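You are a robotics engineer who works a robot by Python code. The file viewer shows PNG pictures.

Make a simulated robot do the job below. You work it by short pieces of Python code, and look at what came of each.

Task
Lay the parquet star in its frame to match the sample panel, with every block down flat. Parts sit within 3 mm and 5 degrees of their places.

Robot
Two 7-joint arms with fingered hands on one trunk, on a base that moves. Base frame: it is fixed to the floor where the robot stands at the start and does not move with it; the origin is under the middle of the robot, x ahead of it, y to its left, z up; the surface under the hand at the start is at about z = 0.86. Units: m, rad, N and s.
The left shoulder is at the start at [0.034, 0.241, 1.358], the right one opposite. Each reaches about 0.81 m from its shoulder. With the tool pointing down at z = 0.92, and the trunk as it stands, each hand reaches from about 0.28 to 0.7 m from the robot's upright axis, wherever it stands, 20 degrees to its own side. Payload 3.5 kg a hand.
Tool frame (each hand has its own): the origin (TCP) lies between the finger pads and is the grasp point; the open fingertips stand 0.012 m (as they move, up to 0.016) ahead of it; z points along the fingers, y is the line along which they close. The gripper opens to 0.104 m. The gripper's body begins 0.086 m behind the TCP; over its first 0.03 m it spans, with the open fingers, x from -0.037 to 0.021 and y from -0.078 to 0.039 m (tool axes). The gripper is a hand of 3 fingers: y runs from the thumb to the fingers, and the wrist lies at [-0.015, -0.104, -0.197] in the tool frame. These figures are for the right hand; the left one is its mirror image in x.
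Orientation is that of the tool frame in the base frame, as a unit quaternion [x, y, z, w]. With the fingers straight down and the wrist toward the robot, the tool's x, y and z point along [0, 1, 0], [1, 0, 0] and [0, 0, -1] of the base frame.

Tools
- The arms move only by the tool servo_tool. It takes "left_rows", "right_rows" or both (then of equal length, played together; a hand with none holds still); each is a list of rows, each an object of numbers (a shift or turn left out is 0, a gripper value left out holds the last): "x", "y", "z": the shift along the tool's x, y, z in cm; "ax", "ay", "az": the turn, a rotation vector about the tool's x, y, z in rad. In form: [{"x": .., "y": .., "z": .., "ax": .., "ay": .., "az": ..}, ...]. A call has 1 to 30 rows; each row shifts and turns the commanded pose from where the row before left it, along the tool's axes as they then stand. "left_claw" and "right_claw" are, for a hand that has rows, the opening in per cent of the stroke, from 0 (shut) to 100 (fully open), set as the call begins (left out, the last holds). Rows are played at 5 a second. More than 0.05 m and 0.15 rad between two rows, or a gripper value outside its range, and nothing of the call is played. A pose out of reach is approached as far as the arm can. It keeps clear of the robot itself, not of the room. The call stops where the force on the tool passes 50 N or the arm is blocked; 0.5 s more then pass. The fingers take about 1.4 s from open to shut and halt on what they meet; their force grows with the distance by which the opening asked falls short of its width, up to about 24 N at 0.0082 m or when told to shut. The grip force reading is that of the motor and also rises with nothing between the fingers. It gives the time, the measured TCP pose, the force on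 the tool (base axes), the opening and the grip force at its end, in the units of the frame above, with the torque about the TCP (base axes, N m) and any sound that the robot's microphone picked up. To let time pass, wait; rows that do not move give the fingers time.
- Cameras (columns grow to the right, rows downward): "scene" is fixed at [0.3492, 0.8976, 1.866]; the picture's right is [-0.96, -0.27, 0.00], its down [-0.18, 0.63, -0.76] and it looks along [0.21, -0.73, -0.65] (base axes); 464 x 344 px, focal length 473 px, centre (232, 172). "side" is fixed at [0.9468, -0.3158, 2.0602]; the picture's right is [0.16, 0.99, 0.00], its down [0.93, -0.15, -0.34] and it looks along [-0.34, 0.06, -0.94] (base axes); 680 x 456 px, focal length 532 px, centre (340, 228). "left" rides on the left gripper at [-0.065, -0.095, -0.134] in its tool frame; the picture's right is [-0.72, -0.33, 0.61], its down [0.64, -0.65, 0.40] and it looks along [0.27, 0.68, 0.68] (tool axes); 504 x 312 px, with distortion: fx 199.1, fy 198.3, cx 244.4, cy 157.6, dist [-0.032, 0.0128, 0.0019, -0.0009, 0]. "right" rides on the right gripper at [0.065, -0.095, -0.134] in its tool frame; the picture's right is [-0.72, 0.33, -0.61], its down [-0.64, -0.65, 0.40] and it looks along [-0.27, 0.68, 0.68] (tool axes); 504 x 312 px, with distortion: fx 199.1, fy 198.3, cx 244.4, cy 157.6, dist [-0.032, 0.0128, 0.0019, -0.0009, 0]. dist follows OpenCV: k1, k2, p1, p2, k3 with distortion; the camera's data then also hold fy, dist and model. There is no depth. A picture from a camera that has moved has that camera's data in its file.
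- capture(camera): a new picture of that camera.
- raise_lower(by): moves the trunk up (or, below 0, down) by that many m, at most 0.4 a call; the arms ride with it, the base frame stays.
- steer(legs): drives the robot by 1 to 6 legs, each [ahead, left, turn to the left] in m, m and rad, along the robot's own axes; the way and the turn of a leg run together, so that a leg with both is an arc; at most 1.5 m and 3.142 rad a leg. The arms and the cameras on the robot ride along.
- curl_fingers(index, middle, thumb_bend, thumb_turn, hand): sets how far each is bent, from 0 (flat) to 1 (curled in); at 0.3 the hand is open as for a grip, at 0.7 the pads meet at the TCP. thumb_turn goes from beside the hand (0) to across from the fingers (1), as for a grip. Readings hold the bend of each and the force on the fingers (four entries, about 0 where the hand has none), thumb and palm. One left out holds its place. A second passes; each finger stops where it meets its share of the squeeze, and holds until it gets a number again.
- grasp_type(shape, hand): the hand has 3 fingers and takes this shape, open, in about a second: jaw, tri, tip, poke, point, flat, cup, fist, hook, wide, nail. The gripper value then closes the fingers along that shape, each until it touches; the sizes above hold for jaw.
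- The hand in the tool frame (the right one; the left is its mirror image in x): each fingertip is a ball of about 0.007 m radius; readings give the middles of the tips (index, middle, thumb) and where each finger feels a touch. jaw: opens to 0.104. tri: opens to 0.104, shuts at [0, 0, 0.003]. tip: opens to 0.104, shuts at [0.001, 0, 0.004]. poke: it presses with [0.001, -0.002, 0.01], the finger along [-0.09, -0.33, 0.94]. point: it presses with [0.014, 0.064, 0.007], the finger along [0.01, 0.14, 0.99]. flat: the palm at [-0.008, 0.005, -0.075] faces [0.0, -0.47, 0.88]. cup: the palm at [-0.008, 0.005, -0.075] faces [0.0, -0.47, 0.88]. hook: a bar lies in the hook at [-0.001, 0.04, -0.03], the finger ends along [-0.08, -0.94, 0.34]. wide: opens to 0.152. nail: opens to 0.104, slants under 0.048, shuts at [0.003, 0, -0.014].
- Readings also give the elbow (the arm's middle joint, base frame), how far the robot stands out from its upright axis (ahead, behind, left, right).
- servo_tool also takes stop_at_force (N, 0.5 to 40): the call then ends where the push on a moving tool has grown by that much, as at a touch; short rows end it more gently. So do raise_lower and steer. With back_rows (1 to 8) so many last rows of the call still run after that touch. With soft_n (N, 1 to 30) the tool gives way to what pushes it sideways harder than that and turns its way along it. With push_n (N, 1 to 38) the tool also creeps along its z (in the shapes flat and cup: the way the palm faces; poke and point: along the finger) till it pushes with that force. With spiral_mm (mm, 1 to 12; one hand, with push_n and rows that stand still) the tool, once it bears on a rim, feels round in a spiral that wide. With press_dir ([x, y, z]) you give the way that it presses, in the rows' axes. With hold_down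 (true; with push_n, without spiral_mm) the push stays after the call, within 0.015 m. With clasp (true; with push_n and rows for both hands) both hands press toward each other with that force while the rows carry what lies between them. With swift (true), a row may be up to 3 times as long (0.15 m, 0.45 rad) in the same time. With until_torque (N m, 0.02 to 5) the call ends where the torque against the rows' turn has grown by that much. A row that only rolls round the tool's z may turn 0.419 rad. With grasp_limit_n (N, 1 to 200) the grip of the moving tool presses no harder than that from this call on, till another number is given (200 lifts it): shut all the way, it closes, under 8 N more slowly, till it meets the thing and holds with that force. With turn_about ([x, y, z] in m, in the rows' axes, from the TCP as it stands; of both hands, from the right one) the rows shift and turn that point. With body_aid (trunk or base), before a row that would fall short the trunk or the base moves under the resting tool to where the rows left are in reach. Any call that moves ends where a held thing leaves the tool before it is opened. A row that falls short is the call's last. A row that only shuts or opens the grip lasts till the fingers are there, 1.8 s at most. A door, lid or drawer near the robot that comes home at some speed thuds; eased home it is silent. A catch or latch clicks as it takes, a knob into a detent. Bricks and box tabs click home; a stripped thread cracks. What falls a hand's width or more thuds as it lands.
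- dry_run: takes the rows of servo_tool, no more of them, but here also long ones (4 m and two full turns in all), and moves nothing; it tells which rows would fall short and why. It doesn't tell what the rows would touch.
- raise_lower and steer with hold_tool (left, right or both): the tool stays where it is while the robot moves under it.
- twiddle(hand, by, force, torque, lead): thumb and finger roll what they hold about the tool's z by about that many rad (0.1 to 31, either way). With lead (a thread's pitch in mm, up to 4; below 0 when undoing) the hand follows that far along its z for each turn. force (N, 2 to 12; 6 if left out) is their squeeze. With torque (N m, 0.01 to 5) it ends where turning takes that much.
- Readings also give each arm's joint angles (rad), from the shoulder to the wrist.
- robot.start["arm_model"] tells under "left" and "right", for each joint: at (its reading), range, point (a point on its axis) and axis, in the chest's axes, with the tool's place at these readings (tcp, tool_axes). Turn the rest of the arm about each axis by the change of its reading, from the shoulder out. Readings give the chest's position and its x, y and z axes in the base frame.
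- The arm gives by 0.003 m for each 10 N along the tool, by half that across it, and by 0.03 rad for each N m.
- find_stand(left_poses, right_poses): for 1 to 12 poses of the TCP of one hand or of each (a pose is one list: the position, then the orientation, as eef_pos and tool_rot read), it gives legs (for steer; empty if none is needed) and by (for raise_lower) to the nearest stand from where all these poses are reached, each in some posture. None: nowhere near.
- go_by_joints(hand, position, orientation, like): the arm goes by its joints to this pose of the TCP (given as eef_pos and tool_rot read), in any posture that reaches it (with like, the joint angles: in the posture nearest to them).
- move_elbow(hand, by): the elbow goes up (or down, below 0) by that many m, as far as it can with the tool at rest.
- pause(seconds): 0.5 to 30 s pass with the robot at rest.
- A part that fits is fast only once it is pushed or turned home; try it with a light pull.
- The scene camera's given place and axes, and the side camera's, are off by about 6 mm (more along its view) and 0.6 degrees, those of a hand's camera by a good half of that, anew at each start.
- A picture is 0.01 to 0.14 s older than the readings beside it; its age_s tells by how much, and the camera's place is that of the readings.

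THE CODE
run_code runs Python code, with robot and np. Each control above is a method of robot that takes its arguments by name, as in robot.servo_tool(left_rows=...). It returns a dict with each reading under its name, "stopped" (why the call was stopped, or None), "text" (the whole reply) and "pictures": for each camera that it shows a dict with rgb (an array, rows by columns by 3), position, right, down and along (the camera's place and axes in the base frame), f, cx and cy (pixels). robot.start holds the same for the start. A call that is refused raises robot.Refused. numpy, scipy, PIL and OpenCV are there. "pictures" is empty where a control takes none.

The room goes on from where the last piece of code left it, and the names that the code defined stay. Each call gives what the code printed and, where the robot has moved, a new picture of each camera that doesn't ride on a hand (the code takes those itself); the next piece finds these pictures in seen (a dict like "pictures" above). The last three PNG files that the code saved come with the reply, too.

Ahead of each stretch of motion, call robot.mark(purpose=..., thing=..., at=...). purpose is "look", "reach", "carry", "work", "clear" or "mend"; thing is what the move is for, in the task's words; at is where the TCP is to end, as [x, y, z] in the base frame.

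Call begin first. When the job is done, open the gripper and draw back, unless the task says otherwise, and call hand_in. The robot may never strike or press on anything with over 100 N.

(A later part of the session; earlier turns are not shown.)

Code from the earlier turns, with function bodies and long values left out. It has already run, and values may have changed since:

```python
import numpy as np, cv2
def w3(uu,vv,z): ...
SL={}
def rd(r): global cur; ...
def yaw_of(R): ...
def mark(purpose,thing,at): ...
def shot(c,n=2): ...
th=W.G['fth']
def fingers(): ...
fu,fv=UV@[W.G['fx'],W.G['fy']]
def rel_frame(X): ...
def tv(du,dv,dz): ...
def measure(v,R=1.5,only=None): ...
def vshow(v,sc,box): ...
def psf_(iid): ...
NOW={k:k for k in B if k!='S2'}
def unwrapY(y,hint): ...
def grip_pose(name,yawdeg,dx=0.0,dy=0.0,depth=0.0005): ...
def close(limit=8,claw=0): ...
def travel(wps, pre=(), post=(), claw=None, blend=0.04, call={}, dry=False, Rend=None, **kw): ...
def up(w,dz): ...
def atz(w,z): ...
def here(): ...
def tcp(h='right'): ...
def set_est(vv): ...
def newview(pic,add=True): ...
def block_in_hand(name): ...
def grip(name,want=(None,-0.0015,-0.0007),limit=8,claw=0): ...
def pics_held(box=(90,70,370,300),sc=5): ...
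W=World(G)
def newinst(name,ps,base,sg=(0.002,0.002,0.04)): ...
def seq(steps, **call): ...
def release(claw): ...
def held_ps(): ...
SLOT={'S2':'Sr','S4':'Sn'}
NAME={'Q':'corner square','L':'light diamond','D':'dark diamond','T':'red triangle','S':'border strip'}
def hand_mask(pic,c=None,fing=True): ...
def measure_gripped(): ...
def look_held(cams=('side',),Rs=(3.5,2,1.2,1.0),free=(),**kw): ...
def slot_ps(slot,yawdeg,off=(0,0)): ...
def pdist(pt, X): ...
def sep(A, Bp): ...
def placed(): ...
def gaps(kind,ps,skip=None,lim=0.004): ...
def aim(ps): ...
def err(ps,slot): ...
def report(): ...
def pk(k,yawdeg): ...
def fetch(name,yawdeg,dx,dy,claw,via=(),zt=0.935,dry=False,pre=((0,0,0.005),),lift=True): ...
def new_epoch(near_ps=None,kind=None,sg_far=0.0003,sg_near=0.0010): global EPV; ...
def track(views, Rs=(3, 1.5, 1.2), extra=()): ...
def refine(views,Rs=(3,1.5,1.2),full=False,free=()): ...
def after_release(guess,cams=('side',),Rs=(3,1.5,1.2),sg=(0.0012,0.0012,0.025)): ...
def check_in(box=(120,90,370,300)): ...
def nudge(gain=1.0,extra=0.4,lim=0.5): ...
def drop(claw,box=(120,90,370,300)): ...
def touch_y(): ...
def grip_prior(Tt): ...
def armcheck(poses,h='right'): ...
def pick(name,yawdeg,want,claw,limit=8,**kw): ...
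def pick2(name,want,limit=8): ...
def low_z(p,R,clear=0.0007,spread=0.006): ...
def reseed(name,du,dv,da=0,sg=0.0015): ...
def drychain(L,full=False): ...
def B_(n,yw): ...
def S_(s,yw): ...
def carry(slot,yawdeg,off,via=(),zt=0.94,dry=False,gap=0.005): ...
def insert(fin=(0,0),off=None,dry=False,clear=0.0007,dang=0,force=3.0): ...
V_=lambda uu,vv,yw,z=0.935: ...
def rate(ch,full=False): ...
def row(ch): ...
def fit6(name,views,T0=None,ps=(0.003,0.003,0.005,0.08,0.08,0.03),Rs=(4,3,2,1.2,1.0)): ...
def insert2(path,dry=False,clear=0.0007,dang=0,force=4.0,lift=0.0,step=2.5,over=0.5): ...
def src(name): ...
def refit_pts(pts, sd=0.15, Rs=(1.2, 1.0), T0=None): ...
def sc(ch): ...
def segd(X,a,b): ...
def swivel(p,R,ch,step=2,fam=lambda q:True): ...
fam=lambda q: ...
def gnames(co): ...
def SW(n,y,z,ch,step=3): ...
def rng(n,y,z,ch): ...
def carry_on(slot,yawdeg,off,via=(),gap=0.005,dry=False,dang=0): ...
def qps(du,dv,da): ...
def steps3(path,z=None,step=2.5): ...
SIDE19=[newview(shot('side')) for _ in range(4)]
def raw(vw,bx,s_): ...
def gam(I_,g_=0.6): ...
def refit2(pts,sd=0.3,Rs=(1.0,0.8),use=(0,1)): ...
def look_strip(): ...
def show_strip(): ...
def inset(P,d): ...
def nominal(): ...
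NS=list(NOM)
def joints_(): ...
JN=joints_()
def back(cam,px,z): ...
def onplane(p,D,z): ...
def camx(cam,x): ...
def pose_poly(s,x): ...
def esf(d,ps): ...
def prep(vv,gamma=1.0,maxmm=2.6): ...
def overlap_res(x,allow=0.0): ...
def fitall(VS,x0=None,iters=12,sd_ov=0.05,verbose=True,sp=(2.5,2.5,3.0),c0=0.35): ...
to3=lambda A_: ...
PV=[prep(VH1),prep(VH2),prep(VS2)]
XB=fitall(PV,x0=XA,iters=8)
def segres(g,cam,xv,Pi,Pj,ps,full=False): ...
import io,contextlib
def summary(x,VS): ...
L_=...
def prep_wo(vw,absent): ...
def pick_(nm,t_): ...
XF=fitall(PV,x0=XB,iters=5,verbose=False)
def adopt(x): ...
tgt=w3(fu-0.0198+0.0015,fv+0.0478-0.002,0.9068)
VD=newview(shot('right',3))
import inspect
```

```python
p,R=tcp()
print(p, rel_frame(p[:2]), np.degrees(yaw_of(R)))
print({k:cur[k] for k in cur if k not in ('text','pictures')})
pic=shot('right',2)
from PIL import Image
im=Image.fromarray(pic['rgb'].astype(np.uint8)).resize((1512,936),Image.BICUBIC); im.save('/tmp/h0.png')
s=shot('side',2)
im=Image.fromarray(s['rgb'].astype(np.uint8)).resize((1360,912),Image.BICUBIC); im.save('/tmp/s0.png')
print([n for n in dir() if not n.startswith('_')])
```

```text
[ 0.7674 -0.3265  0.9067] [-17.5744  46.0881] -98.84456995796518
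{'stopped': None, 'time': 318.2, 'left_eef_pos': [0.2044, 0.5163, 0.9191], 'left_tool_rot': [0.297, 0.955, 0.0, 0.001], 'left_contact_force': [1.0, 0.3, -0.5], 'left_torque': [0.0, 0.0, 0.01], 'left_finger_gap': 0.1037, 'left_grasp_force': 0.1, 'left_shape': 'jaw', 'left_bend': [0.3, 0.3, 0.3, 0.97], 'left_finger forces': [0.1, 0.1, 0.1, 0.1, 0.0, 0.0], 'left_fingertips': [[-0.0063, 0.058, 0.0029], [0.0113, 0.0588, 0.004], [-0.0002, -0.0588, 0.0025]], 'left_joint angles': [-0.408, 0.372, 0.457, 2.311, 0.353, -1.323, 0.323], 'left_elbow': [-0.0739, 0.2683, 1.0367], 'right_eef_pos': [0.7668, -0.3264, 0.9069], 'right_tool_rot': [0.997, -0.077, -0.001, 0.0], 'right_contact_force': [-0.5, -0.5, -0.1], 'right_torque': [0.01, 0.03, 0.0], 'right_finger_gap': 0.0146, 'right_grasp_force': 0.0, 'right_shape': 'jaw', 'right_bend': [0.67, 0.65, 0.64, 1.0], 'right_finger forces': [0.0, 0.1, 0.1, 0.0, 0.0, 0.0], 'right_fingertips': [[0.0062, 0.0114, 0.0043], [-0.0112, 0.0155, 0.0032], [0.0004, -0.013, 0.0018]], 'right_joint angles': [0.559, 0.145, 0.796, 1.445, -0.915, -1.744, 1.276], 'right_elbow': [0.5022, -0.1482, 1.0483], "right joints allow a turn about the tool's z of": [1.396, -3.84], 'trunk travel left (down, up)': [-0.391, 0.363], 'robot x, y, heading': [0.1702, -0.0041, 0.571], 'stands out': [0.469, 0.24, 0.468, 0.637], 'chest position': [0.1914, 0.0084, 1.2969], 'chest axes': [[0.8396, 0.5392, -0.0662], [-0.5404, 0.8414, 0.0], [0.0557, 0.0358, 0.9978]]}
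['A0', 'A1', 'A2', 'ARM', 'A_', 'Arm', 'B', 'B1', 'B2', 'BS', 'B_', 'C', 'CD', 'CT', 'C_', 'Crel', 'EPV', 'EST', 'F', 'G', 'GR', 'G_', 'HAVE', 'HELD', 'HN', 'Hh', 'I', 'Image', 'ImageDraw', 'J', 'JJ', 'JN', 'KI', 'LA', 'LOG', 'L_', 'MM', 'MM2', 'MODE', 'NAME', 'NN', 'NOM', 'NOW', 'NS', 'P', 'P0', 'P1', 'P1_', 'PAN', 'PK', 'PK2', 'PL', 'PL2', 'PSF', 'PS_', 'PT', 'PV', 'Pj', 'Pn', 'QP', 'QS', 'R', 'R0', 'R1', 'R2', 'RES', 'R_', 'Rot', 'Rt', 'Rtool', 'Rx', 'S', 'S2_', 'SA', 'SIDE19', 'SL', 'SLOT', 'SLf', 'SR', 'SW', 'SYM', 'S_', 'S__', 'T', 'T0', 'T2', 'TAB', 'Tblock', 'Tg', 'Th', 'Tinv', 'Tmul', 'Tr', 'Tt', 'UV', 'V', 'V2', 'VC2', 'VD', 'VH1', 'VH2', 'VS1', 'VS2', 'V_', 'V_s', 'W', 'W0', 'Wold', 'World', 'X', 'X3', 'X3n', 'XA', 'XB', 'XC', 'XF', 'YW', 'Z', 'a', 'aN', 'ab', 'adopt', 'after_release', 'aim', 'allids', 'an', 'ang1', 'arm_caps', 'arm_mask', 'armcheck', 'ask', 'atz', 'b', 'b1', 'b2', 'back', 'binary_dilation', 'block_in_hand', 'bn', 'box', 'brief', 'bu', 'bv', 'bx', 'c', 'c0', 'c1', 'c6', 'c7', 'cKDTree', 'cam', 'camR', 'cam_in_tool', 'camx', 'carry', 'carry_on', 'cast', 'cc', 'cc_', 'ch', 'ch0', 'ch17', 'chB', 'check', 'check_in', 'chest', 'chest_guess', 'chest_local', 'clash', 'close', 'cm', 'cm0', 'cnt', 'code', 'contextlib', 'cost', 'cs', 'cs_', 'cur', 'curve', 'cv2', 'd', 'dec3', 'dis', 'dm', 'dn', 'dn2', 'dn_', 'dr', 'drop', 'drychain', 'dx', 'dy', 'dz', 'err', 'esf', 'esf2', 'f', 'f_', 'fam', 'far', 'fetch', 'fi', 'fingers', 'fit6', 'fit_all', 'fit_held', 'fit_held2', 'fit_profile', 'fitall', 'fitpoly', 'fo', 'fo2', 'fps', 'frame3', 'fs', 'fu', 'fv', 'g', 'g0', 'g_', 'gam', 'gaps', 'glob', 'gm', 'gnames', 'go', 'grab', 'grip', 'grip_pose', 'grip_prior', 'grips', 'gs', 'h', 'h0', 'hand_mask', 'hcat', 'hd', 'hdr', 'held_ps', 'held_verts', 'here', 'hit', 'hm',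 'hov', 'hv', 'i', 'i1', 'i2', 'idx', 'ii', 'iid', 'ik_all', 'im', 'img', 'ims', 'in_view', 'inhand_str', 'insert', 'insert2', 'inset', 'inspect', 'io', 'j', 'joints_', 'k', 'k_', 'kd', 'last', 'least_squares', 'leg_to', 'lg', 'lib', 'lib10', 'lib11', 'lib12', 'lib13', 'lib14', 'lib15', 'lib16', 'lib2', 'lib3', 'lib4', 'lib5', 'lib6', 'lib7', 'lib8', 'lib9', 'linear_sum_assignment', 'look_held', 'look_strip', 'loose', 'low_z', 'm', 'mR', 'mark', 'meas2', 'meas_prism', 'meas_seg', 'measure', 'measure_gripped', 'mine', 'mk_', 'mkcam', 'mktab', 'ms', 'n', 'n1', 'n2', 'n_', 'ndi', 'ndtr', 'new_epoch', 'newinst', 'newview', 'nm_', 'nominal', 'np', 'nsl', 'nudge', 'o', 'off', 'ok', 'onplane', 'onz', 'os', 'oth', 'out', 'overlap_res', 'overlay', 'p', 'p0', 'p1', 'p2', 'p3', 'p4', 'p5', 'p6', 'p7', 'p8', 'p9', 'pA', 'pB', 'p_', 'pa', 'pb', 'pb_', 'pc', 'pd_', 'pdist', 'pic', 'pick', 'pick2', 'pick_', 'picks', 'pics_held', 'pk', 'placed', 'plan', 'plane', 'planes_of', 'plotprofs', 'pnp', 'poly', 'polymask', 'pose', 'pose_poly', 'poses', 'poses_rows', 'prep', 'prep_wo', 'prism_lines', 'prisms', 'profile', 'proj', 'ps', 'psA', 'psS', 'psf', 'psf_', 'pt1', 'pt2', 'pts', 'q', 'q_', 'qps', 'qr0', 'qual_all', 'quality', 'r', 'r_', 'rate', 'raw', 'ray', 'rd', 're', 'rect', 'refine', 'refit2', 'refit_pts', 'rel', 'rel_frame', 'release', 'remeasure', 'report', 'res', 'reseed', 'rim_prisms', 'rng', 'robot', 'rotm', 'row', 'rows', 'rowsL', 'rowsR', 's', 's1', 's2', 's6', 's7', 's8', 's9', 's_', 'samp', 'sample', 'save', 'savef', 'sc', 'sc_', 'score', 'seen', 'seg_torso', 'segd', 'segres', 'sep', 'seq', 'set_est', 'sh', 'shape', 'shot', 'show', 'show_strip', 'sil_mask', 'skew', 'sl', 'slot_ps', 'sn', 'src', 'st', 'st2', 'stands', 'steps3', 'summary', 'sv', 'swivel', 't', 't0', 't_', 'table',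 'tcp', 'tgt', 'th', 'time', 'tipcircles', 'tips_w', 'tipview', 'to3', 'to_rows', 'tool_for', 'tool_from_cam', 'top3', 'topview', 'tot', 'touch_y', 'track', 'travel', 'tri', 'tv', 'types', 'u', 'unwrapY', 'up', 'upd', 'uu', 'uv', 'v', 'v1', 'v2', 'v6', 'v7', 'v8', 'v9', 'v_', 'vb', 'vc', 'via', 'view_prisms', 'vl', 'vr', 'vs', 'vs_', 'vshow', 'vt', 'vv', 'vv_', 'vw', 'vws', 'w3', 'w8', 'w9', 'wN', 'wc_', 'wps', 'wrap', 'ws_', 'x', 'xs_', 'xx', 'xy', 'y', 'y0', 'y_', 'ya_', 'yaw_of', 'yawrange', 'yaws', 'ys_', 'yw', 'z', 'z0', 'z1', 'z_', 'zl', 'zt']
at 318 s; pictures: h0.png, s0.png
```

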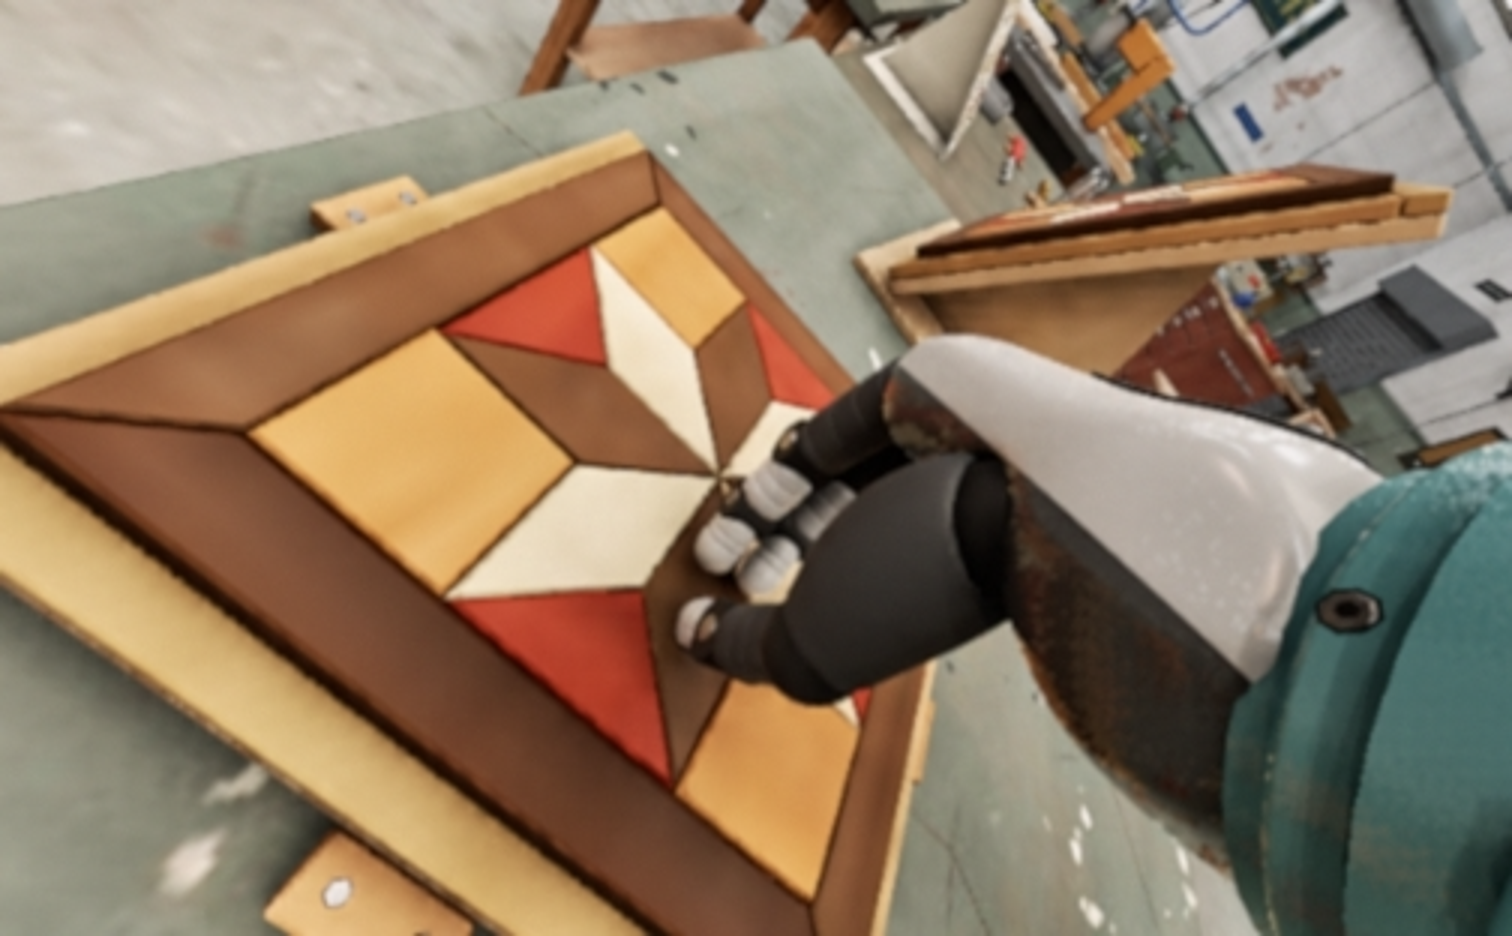

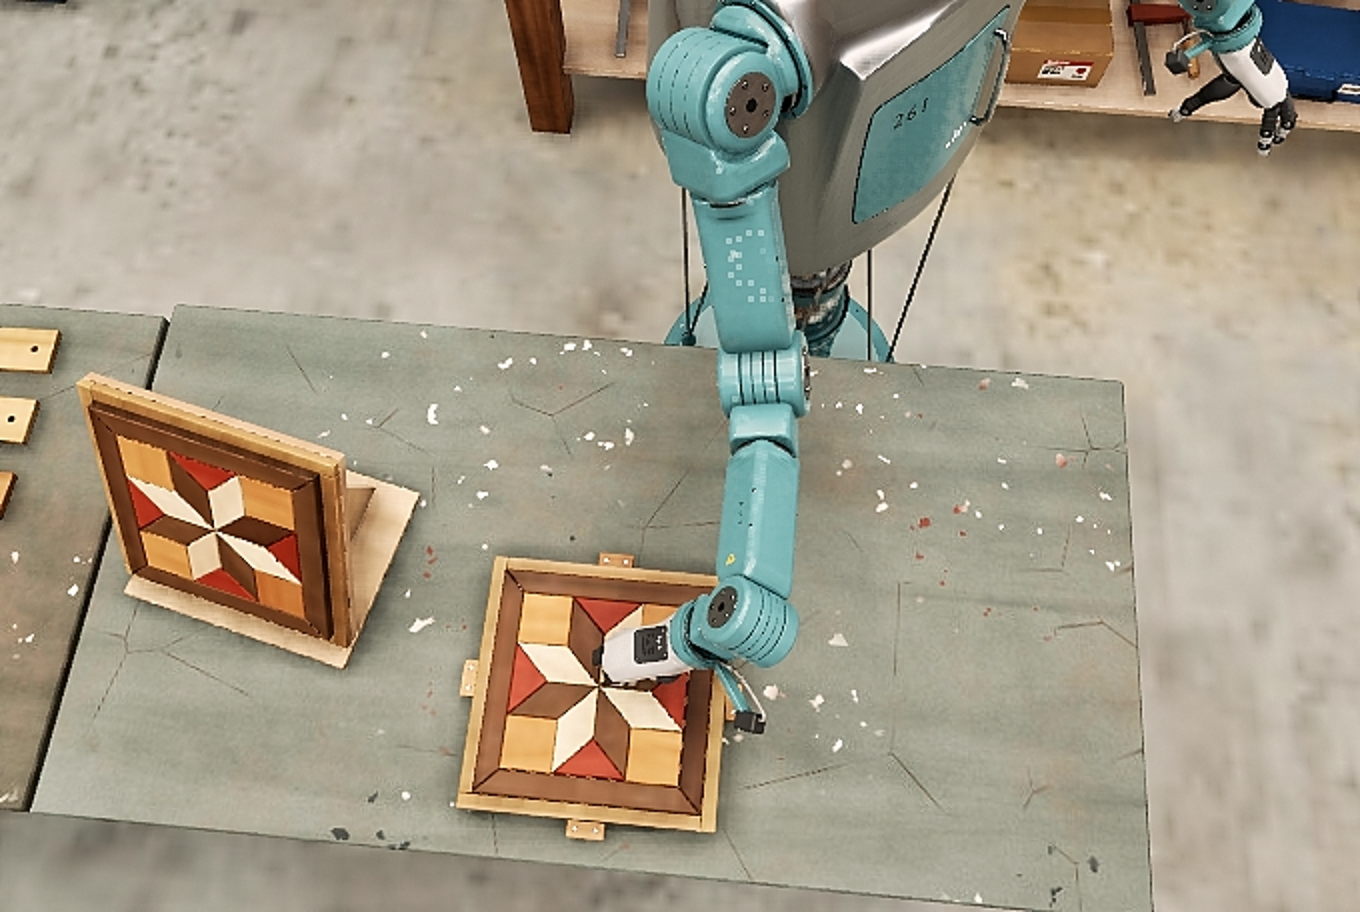

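```python
p,R=tcp()
tips=np.array(cur['right_fingertips'])
tw=(R@tips.T).T+p
print([ (rel_frame(t[:2]).round(1).tolist(), round(t[2],4)) for t in tw])
print(type(SL), list(SL.keys()) if isinstance(SL,dict) else len(SL))
print(SL['d2'] if isinstance(SL,dict) else SL[0])
print(NS)
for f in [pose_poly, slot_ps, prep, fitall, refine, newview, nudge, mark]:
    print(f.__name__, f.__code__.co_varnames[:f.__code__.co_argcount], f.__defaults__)
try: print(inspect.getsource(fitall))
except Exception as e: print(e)
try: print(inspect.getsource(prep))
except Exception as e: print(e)
```

```text
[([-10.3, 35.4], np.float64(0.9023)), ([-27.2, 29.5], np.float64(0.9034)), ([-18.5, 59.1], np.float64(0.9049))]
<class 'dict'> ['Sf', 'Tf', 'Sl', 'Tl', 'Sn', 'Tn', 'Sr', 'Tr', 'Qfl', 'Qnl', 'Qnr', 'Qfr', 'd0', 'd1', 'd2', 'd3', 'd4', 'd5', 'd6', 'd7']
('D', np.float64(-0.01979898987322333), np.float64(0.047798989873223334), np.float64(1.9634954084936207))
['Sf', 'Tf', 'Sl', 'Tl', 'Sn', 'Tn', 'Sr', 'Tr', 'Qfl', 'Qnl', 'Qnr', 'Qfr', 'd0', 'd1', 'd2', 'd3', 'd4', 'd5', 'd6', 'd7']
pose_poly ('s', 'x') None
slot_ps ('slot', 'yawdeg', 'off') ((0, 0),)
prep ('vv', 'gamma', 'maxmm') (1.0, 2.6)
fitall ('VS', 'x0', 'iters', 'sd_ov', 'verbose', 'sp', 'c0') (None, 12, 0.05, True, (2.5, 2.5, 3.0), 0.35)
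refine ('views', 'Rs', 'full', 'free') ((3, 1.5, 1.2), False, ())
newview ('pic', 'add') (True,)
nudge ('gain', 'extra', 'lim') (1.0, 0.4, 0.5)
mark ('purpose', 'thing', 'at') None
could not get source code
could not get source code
at 318 s; pictures: none, as the robot has not moved
```

```python
p,R=tcp()
mark('mend',NAME['D'],p+tv(0.0006,0.0088,-0.0035))
seq([(0.7,4,-1.0),(0.3,2,-1.2)])
r=seq([(0,0,0),(0,0,0),(0,0,0),(0,0,0),(-0.1,0.7,0),(-0.1,0.7,0),(-0.1,0.7,0),(-0.1,0.7,0),(0,0,0)],push_n=3)
print(r['text'][:1500])
p,R=tcp(); print(rel_frame(p[:2]),p[2])
pic=shot('right',4)
Image.fromarray(pic['rgb'].astype(np.uint8)).resize((1512,936),Image.BICUBIC).save('/tmp/h1.png')
PD2=pic
```

```text
t=319.1 stop=None uv=[ 0.8274 -0.116 ] z=0.9047 yaw=-84.19 tilt=[0.01 0.11] F=[-0.7, -0.4, 0.5] gap=0.0085 gf=0.0 elbow=[ 0.527 -0.016  1.044] q=[ 0.57  0.14  0.79  1.43 -0.92 -1.74  1.29]
t=321.4 stop=None uv=[ 0.8251 -0.1141] z=0.9040 yaw=-84.19 tilt=[-0.11  0.01] F=[0.1, 0.2, 2.6] gap=0.0110 gf=0.1 elbow=[ 0.525 -0.016  1.047] q=[ 0.57  0.13  0.78  1.43 -0.92 -1.74  1.3 ]
   > right_touch: [[0.0104, 0.0123, 0.0122], -, -]
time: 321.4
left_eef_pos: [0.2043, 0.5164, 0.9191]
left_tool_rot: [0.297, 0.955, -0.001, 0.002]
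left_contact_force: [0.7, -0.9, 0.5]
left_torque: [0.01, 0.0, 0.0]
left_finger_gap: 0.1037
left_grasp_force: 0.0
left_shape: jaw
left_bend: [0.3, 0.3, 0.3, 0.97]
left_finger forces: [0.1, 0.1, 0.1, 0.0, 0.0, 0.1]
left_fingertips: [[-0.0063, 0.058, 0.0029], [0.0113, 0.0588, 0.004], [-0.0002, -0.0588, 0.0025]]
left_joint angles: [-0.408, 0.372, 0.457, 2.311, 0.353, -1.323, 0.323]
left_elbow: [-0.0739, 0.2683, 1.0367]
right_eef_pos: [0.7694, -0.319, 0.904]
right_tool_rot: [0.997, -0.077, 0.0, 0.001]
right_contact_force: [0.1, 0.2, 2.6]
right_torque: [-0.03, -0.01, -0.02]
right_finger_gap: 0.011
right_grasp_force: 0.1
right_shape: jaw
right_bend: [0.66, 0.66, 0.65, 1.0]
right_finger forces: [2.5, 0.0, 0.1, 0.1, 0.1, 0.1]
right_fingertips: [[0.0057, 0.013, 0.0042], [-0.0107, 0.0118, 0.0043], [0.0, -0.0149, 0.0031]]
right_touch: [[0.0104, 0.0123, 0.0122], -, -]
right_joint angles: [0.567, 0.134, 0.785, 1.428, -0.923, -1.74, 1.3]
right_elbow: [0.5043, -0.1484, 1.0473]
right joints allow a turn about the tool's z of: [1.396, -3.84]
trunk travel left (down, up): [-0.391, 0.363]
robot x, y, heading: [0.1702, -0.0041, 0.571]
stands out: [0.476, 0.24, 0.468, 0.631]
chest position: [0.1912, 0.0085, 1.2969]
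chest axes: [[0.8396, 0.5392, -0.0661], [-0.5404, 0.8414, -0.0001], [0.0556, 0.0359, 0.9978]]
[-16.9744  54.8881] 0.9044702110432404
at 321 s; pictures: scene, side, h1.png
```

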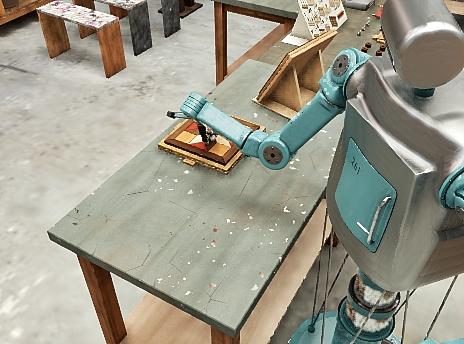

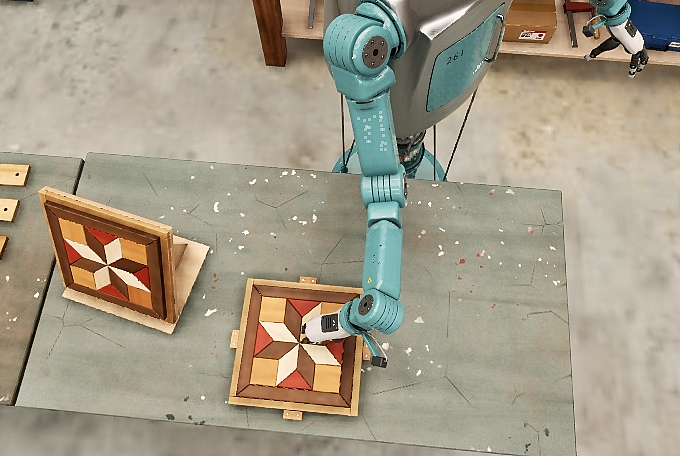

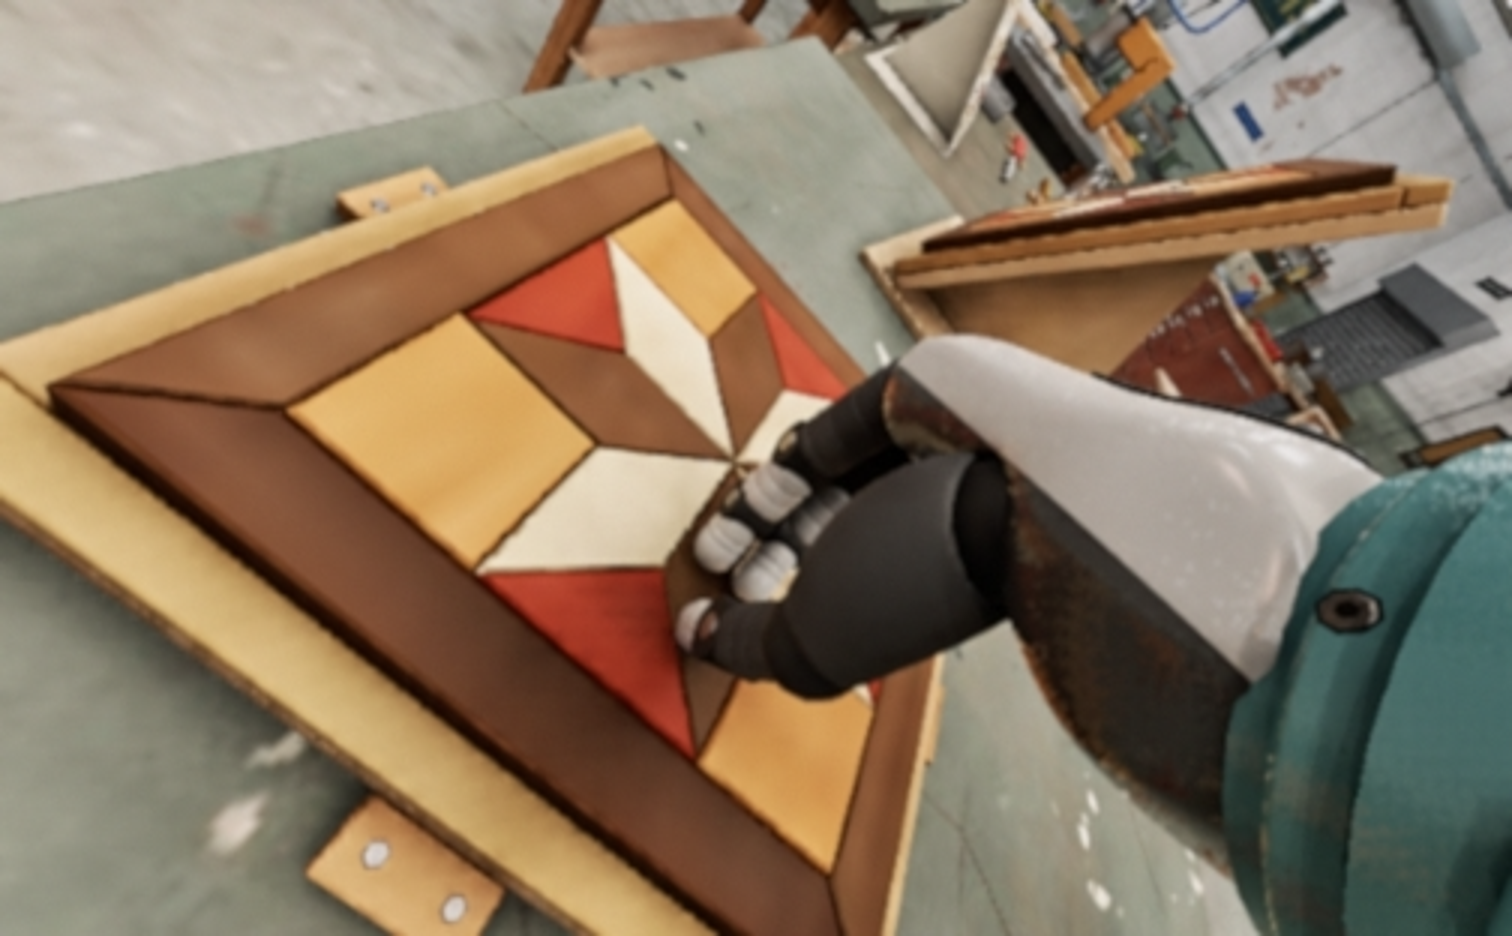

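```python
VD2=newview(shot('right',6)); 
with contextlib.redirect_stdout(io.StringIO()):
    refine([VD2],full=False)
print(VD2.keys())
a=VD['pic']['rgb'] if 'pic' in VD else None
print([ (k,type(VD[k])) for k in VD])
```

```text
dict_keys(['pic', 'name', 'ids', 'mask', 'd', 'M', 'pts', 'vs', 'mad', 'n'])
[('pic', <class 'dict'>), ('name', <class 'str'>), ('ids', <class 'list'>), ('mask', <class 'numpy.ndarray'>), ('d', <class 'numpy.ndarray'>), ('M', <class 'dict'>), ('pts', <class 'list'>), ('vs', <class 'numpy.ndarray'>), ('mad', <class 'float'>), ('n', <class 'int'>)]
at 321 s; pictures: none, as the robot has not moved
```

```python
def crop(img,box,sc):
    return Image.fromarray(np.clip(img,0,255).astype(np.uint8)).crop(box).resize(((box[2]-box[0])*sc,(box[3]-box[1])*sc),Image.BICUBIC)
ca=crop(VD['pic']['rgb'],(180,145,270,275),8); cb=crop(VD2['pic']['rgb'],(187,138,277,268),8)
im=Image.new('RGB',(ca.width*2,ca.height)); im.paste(ca,(0,0)); im.paste(cb,(ca.width,0)); im.save('/tmp/cmp.png')
VS=newview(shot('side',6))
for V0 in (VD,VD2):
    P=[prep(V0)]
    x=fitall(P,x0=XF,iters=6,verbose=False); summary(x,P)
```

```text
rms [7.59] c,k [[0.33, 0.18, -0.14]]
    Sf(0.4,-1.0) Tf(-1.0,-1.2) Sl(1.1,0.6) Tl(0.2,-1.0) Sn(-0.7,-0.3) Tn(0.0,0.0) Sr(-1.0,-0.6) Tr(-0.0,-0.7) Qfl(0.4,-0.9) Qnl(-0.1,-0.7) Qnr(0.0,0.0) Qfr(-1.0,-0.0) d0(-1.2,-1.3) d1(-0.0,-0.5) d2(0.6,-1.5) d3(0.0,-0.1) d4(0.0,0.0) d5(0.1,-0.8) d6(-0.5,-0.1) d7(-0.7,-0.6)  max 1.79 maxrot 0.35
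   rms [6.96] c,k [[0.37, 0.19, -0.14]]
    Sf(0.2,-1.0) Tf(-1.0,-0.9) Sl(1.1,0.6) Tl(0.2,-0.9) Sn(-0.7,0.4) Tn(0.0,0.0) Sr(-0.1,-0.1) Tr(-0.2,0.0) Qfl(0.4,-0.9) Qnl(-0.2,-0.6) Qnr(0.0,0.0) Qfr(-1.2,0.2) d0(-0.9,-1.0) d1(0.1,-0.3) d2(0.6,-1.4) d3(0.0,-0.1) d4(0.0,0.0) d5(0.2,-0.1) d6(-0.4,0.2) d7(-0.7,-0.3)  max 1.52 maxrot 0.48
at 321 s; pictures: cmp.png
```

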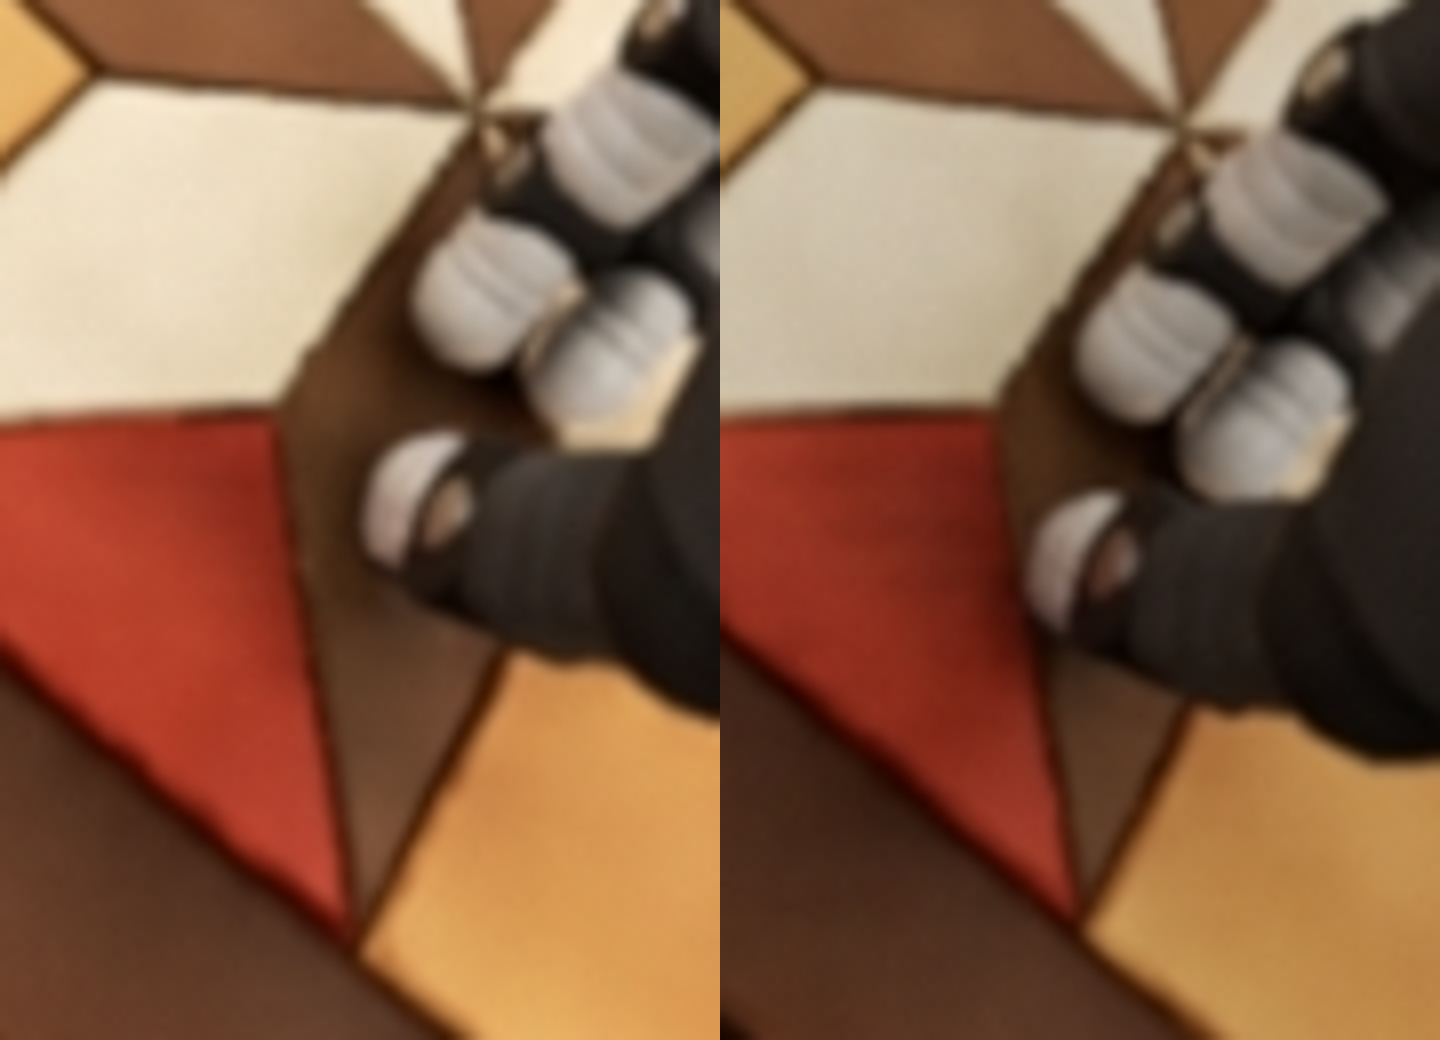

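```python
r=seq([(-0.1,0.7,0),(-0.1,0.7,0),(-0.1,0.7,0),(0,0,0),(0,0,0)],push_n=3.5)
print(cur['right_contact_force'],cur['right_finger forces'],cur['right_fingertips'])
VD3=newview(shot('right',6)); 
with contextlib.redirect_stdout(io.StringIO()):
    refine([VD3],full=False)
P=[prep(VD3)]
x=fitall(P,x0=XF,iters=6,verbose=False); summary(x,P)
ca=crop(VD2['pic']['rgb'],(187,138,277,268),8); cb=crop(VD3['pic']['rgb'],(189,136,279,266),8)
im=Image.new('RGB',(ca.width*2,ca.height)); im.paste(ca,(0,0)); im.paste(cb,(ca.width,0)); im.save('/tmp/cmp.png')
```

```text
t=322.5 stop=None uv=[ 0.8253 -0.1128] z=0.9044 yaw=-84.19 tilt=[-0.11  0.01] F=[0.2, -1.5, 4.0] gap=0.0117 gf=0.1 elbow=[ 0.523 -0.014  1.047] q=[ 0.57  0.13  0.78  1.43 -0.93 -1.74  1.3 ]
   > right_touch: [[0.0098, 0.0127, 0.0124], -, [0.0029, -0.016, 0.0127]]
[0.2, -1.5, 4.0] [3.5, 0.0, 0.1, 0.0, 0.4, 0.1] [[0.0055, 0.0118, 0.004], [-0.0107, 0.0118, 0.0043], [0.0003, -0.0131, 0.0025]]
   rms [7.13] c,k [[0.29, 0.18, -0.15]]
    Sf(0.4,-1.1) Tf(-1.1,-1.0) Sl(1.1,0.6) Tl(0.8,-0.2) Sn(-0.7,0.3) Tn(0.0,0.0) Sr(-0.0,-0.0) Tr(-0.4,0.0) Qfl(0.3,-0.9) Qnl(-0.1,-0.6) Qnr(0.0,0.0) Qfr(-1.1,0.1) d0(-1.4,-1.1) d1(-0.1,-0.2) d2(0.5,-1.1) d3(0.0,-0.1) d4(0.0,0.0) d5(-0.0,-0.3) d6(-0.6,0.3) d7(-0.8,-0.4)  max 1.74 maxrot 0.49
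at 323 s; pictures: scene, side, cmp.png
```

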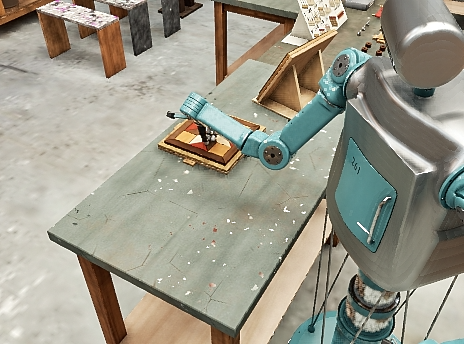

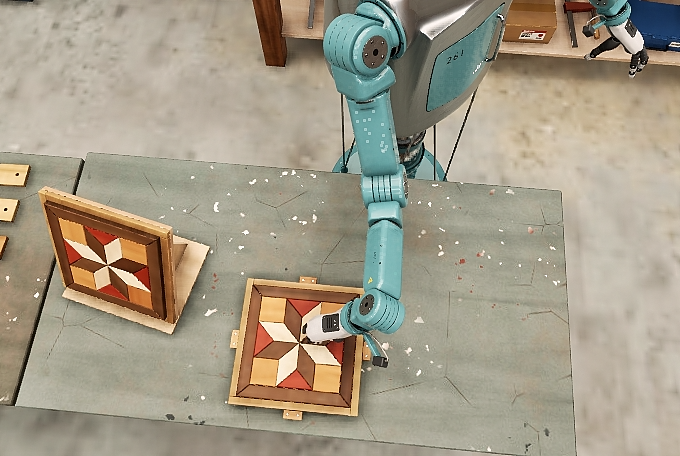

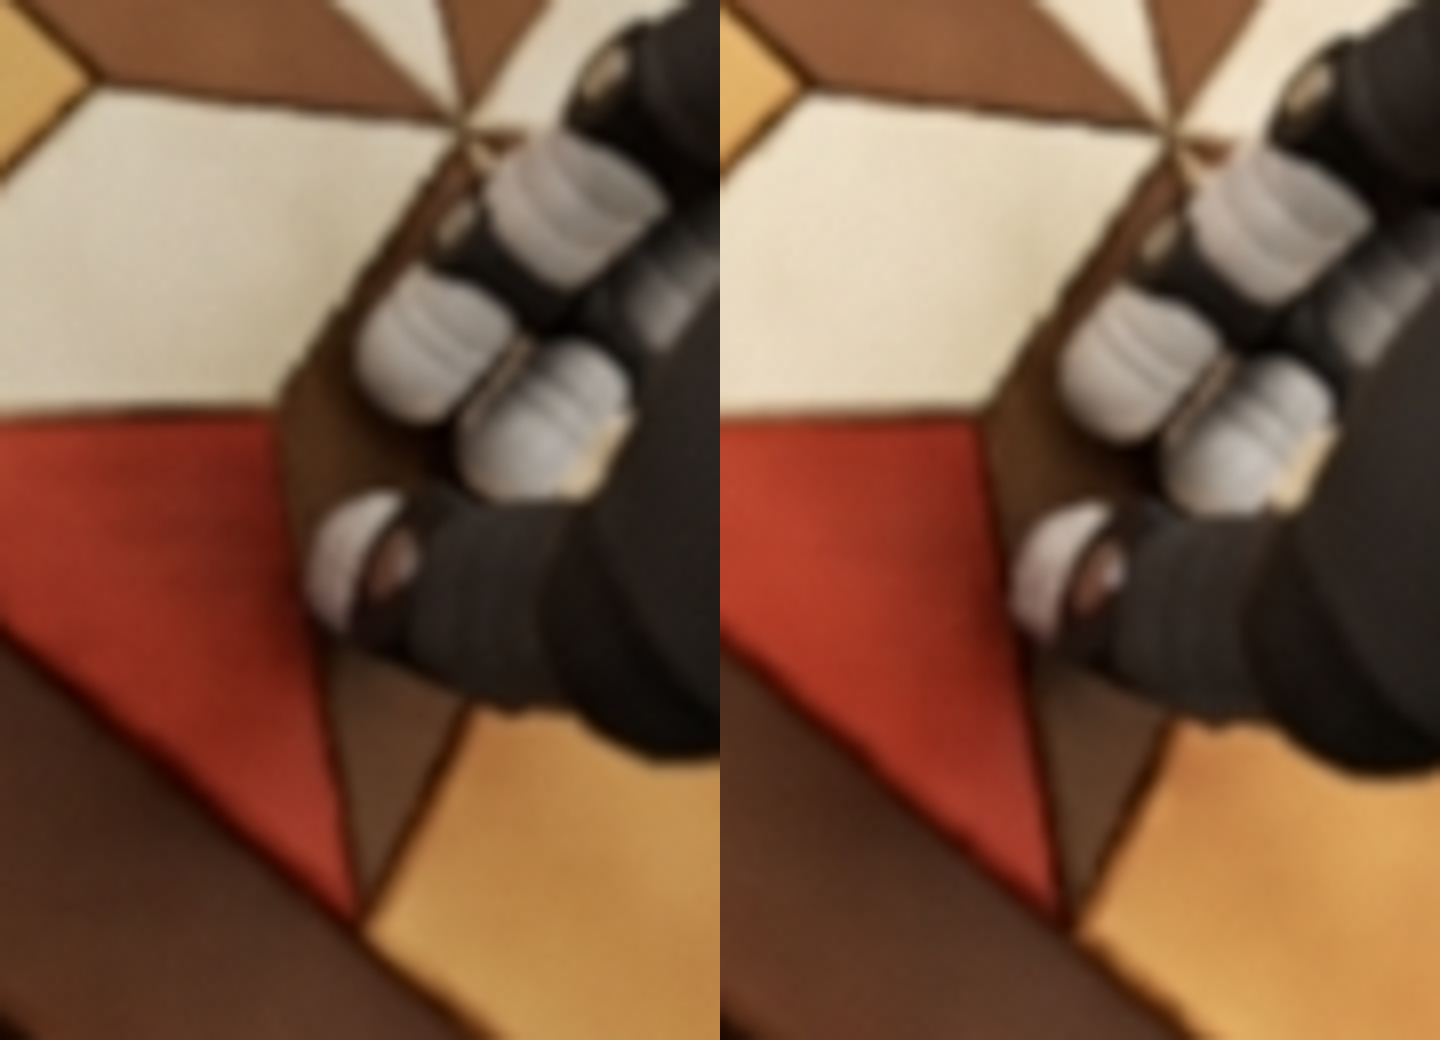

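```python
r=seq([(-0.25,0.6,0),(-0.25,0.6,0),(0,0,0)],push_n=3.5)
print(cur['right_contact_force'],cur['right_finger forces'],cur['right_fingertips'])
VD4=newview(shot('right',6)); 
with contextlib.redirect_stdout(io.StringIO()):
    refine([VD4],full=False)
P=[prep(VD4)]
x=fitall(P,x0=XF,iters=6,verbose=False); summary(x,P)
ca=crop(VD3['pic']['rgb'],(189,136,279,266),8); cb=crop(VD4['pic']['rgb'],(189,136,279,266),8)
im=Image.new('RGB',(ca.width*2,ca.height)); im.paste(ca,(0,0)); im.paste(cb,(ca.width,0)); im.save('/tmp/cmp.png')
```

```text
t=323.4 stop=None uv=[ 0.8254 -0.1115] z=0.9035 yaw=-84.19 tilt=[-0.11  0.01] F=[0.4, 0.0, 1.9] gap=0.0118 gf=0.1 elbow=[ 0.528 -0.013  1.043] q=[ 0.57  0.13  0.78  1.43 -0.93 -1.74  1.3 ]
   > right_touch: [[0.0098, 0.0125, 0.0117], -, [0.0033, -0.0156, 0.012]]
[0.4, 0.0, 1.9] [2.3, 0.1, 0.0, 0.1, 0.4, 0.0] [[0.006, 0.0125, 0.004], [-0.0107, 0.0118, 0.0043], [0.0003, -0.0131, 0.0025]]
   rms [6.98] c,k [[0.32, 0.16, -0.13]]
    Sf(0.4,-1.0) Tf(-1.0,-0.8) Sl(1.0,0.6) Tl(0.7,0.3) Sn(-0.7,0.4) Tn(0.0,0.0) Sr(-0.0,-0.0) Tr(0.1,-0.0) Qfl(0.5,-0.8) Qnl(-0.1,-0.5) Qnr(0.0,0.0) Qfr(-1.0,0.1) d0(-1.3,-1.2) d1(0.1,-0.2) d2(0.7,-0.9) d3(0.0,-0.0) d4(0.0,0.0) d5(0.2,-0.2) d6(-0.4,0.3) d7(-0.4,-0.5)  max 1.77 maxrot 0.49
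at 323 s; pictures: scene, side, cmp.png
```

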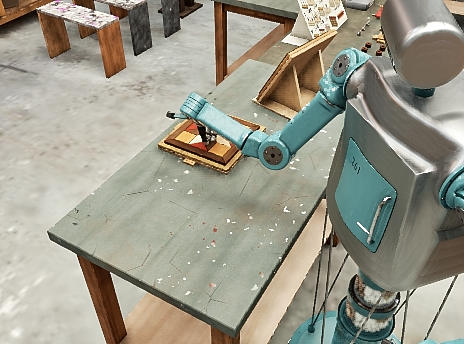

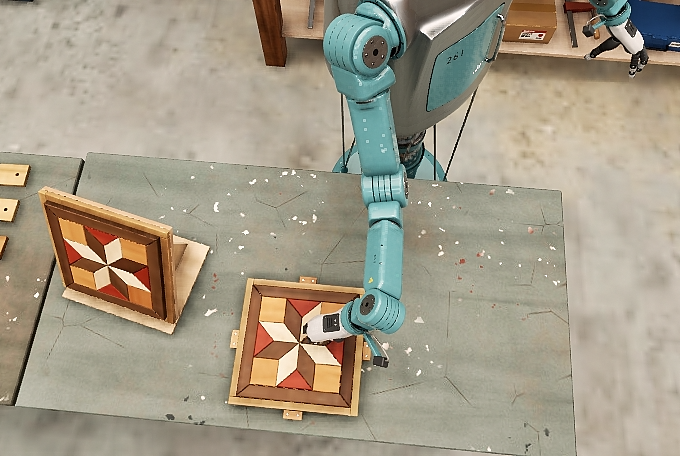

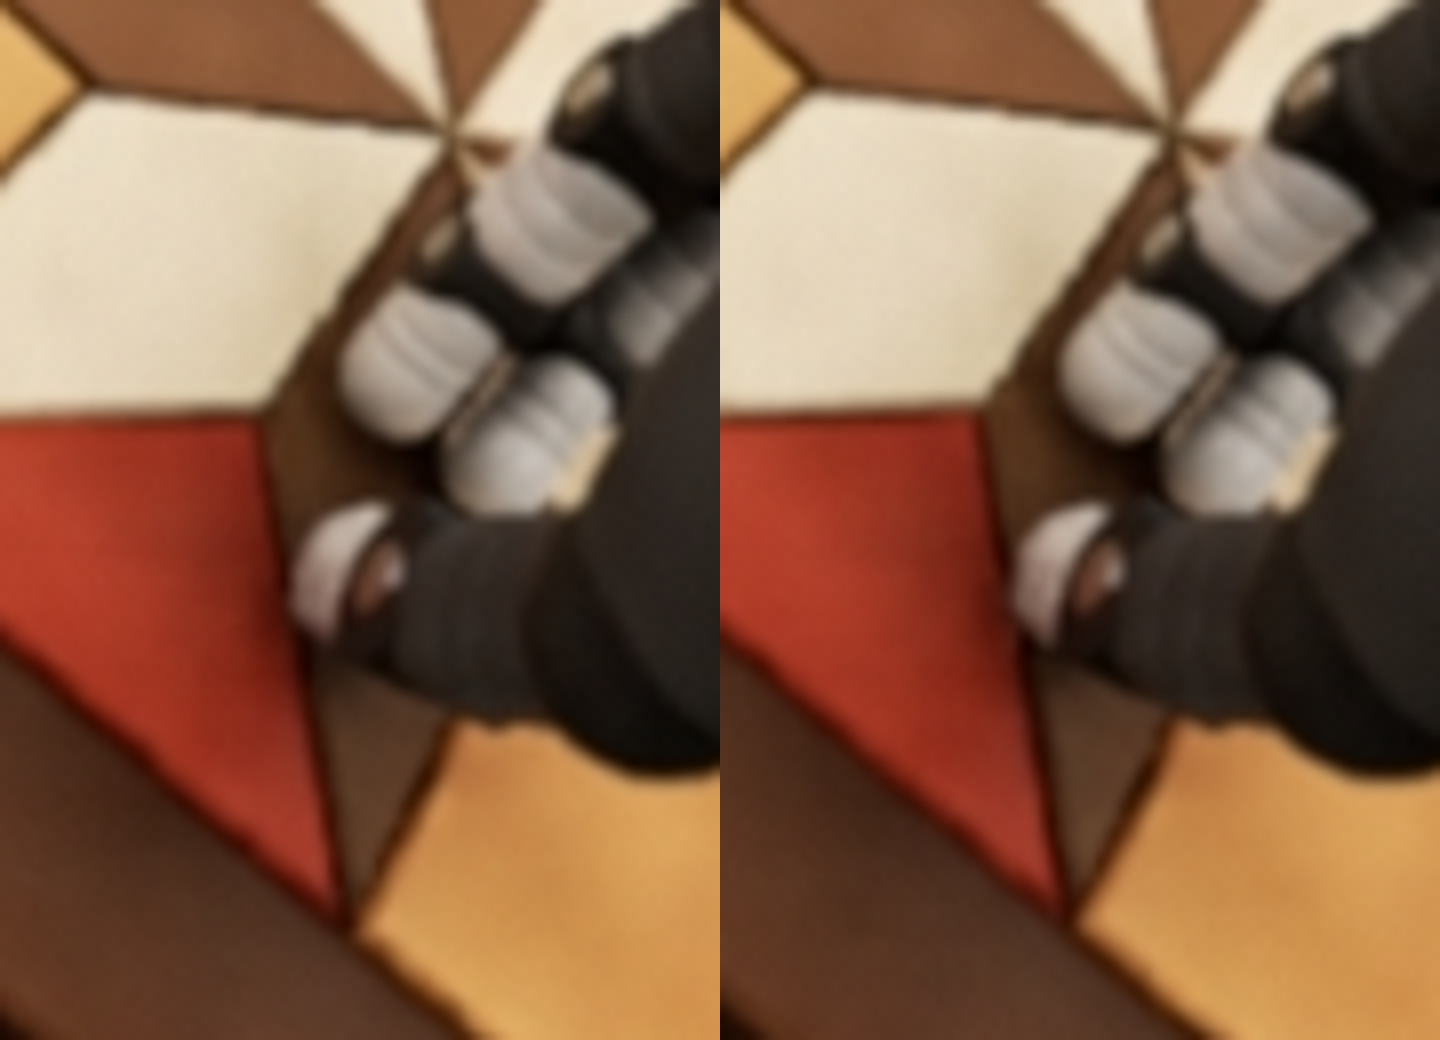

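```python
tgt=np.array(w3(fu+0.040,fv+0.018,0.9047)); print(tgt)
mark('mend',NAME['D'],tgt+tv(0.003,0.0025,-0.0007))
D=np.array([57.7,-38.3])
fr=np.array([0,0.06,0.18,0.26,0.26,0.17,0.06,0.01]); dz=[4,4,2,0.5,-1,-3,-3.5,-2.2]
seq([(D[0]*a,D[1]*a,b) for a,b in zip(fr,dz)])
print(rel_frame(np.array(cur['right_eef_pos'][:2])),cur['right_eef_pos'][2])
VE=newview(shot('right',6)); 
with contextlib.redirect_stdout(io.StringIO()):
    refine([VE],full=False)
P=[prep(VE)]
x=fitall(P,x0=XF,iters=6,verbose=False); summary(x,P)
Image.fromarray(np.clip(VE['pic']['rgb'],0,255).astype(np.uint8)).resize((1512,936),Image.BICUBIC).save('/tmp/h1.png')
```

```text
[ 0.816  -0.3682  0.9047]
t=325.8 stop=None uv=[ 0.8833 -0.1482] z=0.9031 yaw=-84.19 tilt=[0. 0.] F=[0.4, -0.3, 2.4] gap=0.0118 gf=0.1 elbow=[ 0.582 -0.037  1.082] q=[ 0.69  0.32  0.81  1.1  -0.89 -1.62  1.34]
   > right_touch: [[0.0105, 0.0123, 0.0119], -, [0.0021, -0.0165, 0.0113]]
[40.7014 19.7158] 0.9031
   rms [6.58] c,k [[0.47, 0.18, -0.08]]
    Sf(-0.1,-1.0) Tf(-0.8,-0.1) Sl(0.8,0.6) Tl(0.4,0.5) Sn(0.5,-0.0) Tn(0.0,-0.8) Sr(-1.0,-0.6) Tr(-0.0,-0.0) Qfl(0.3,-0.8) Qnl(0.4,-0.7) Qnr(0.2,0.6) Qfr(-1.3,-0.3) d0(-2.6,-1.3) d1(-0.1,0.3) d2(0.2,-0.2) d3(-1.1,-0.2) d4(0.8,-0.0) d5(-0.1,-0.1) d6(-0.7,-0.0) d7(-0.2,-0.7)  max 2.86 maxrot 0.50
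at 326 s; pictures: scene, side, h1.png
```

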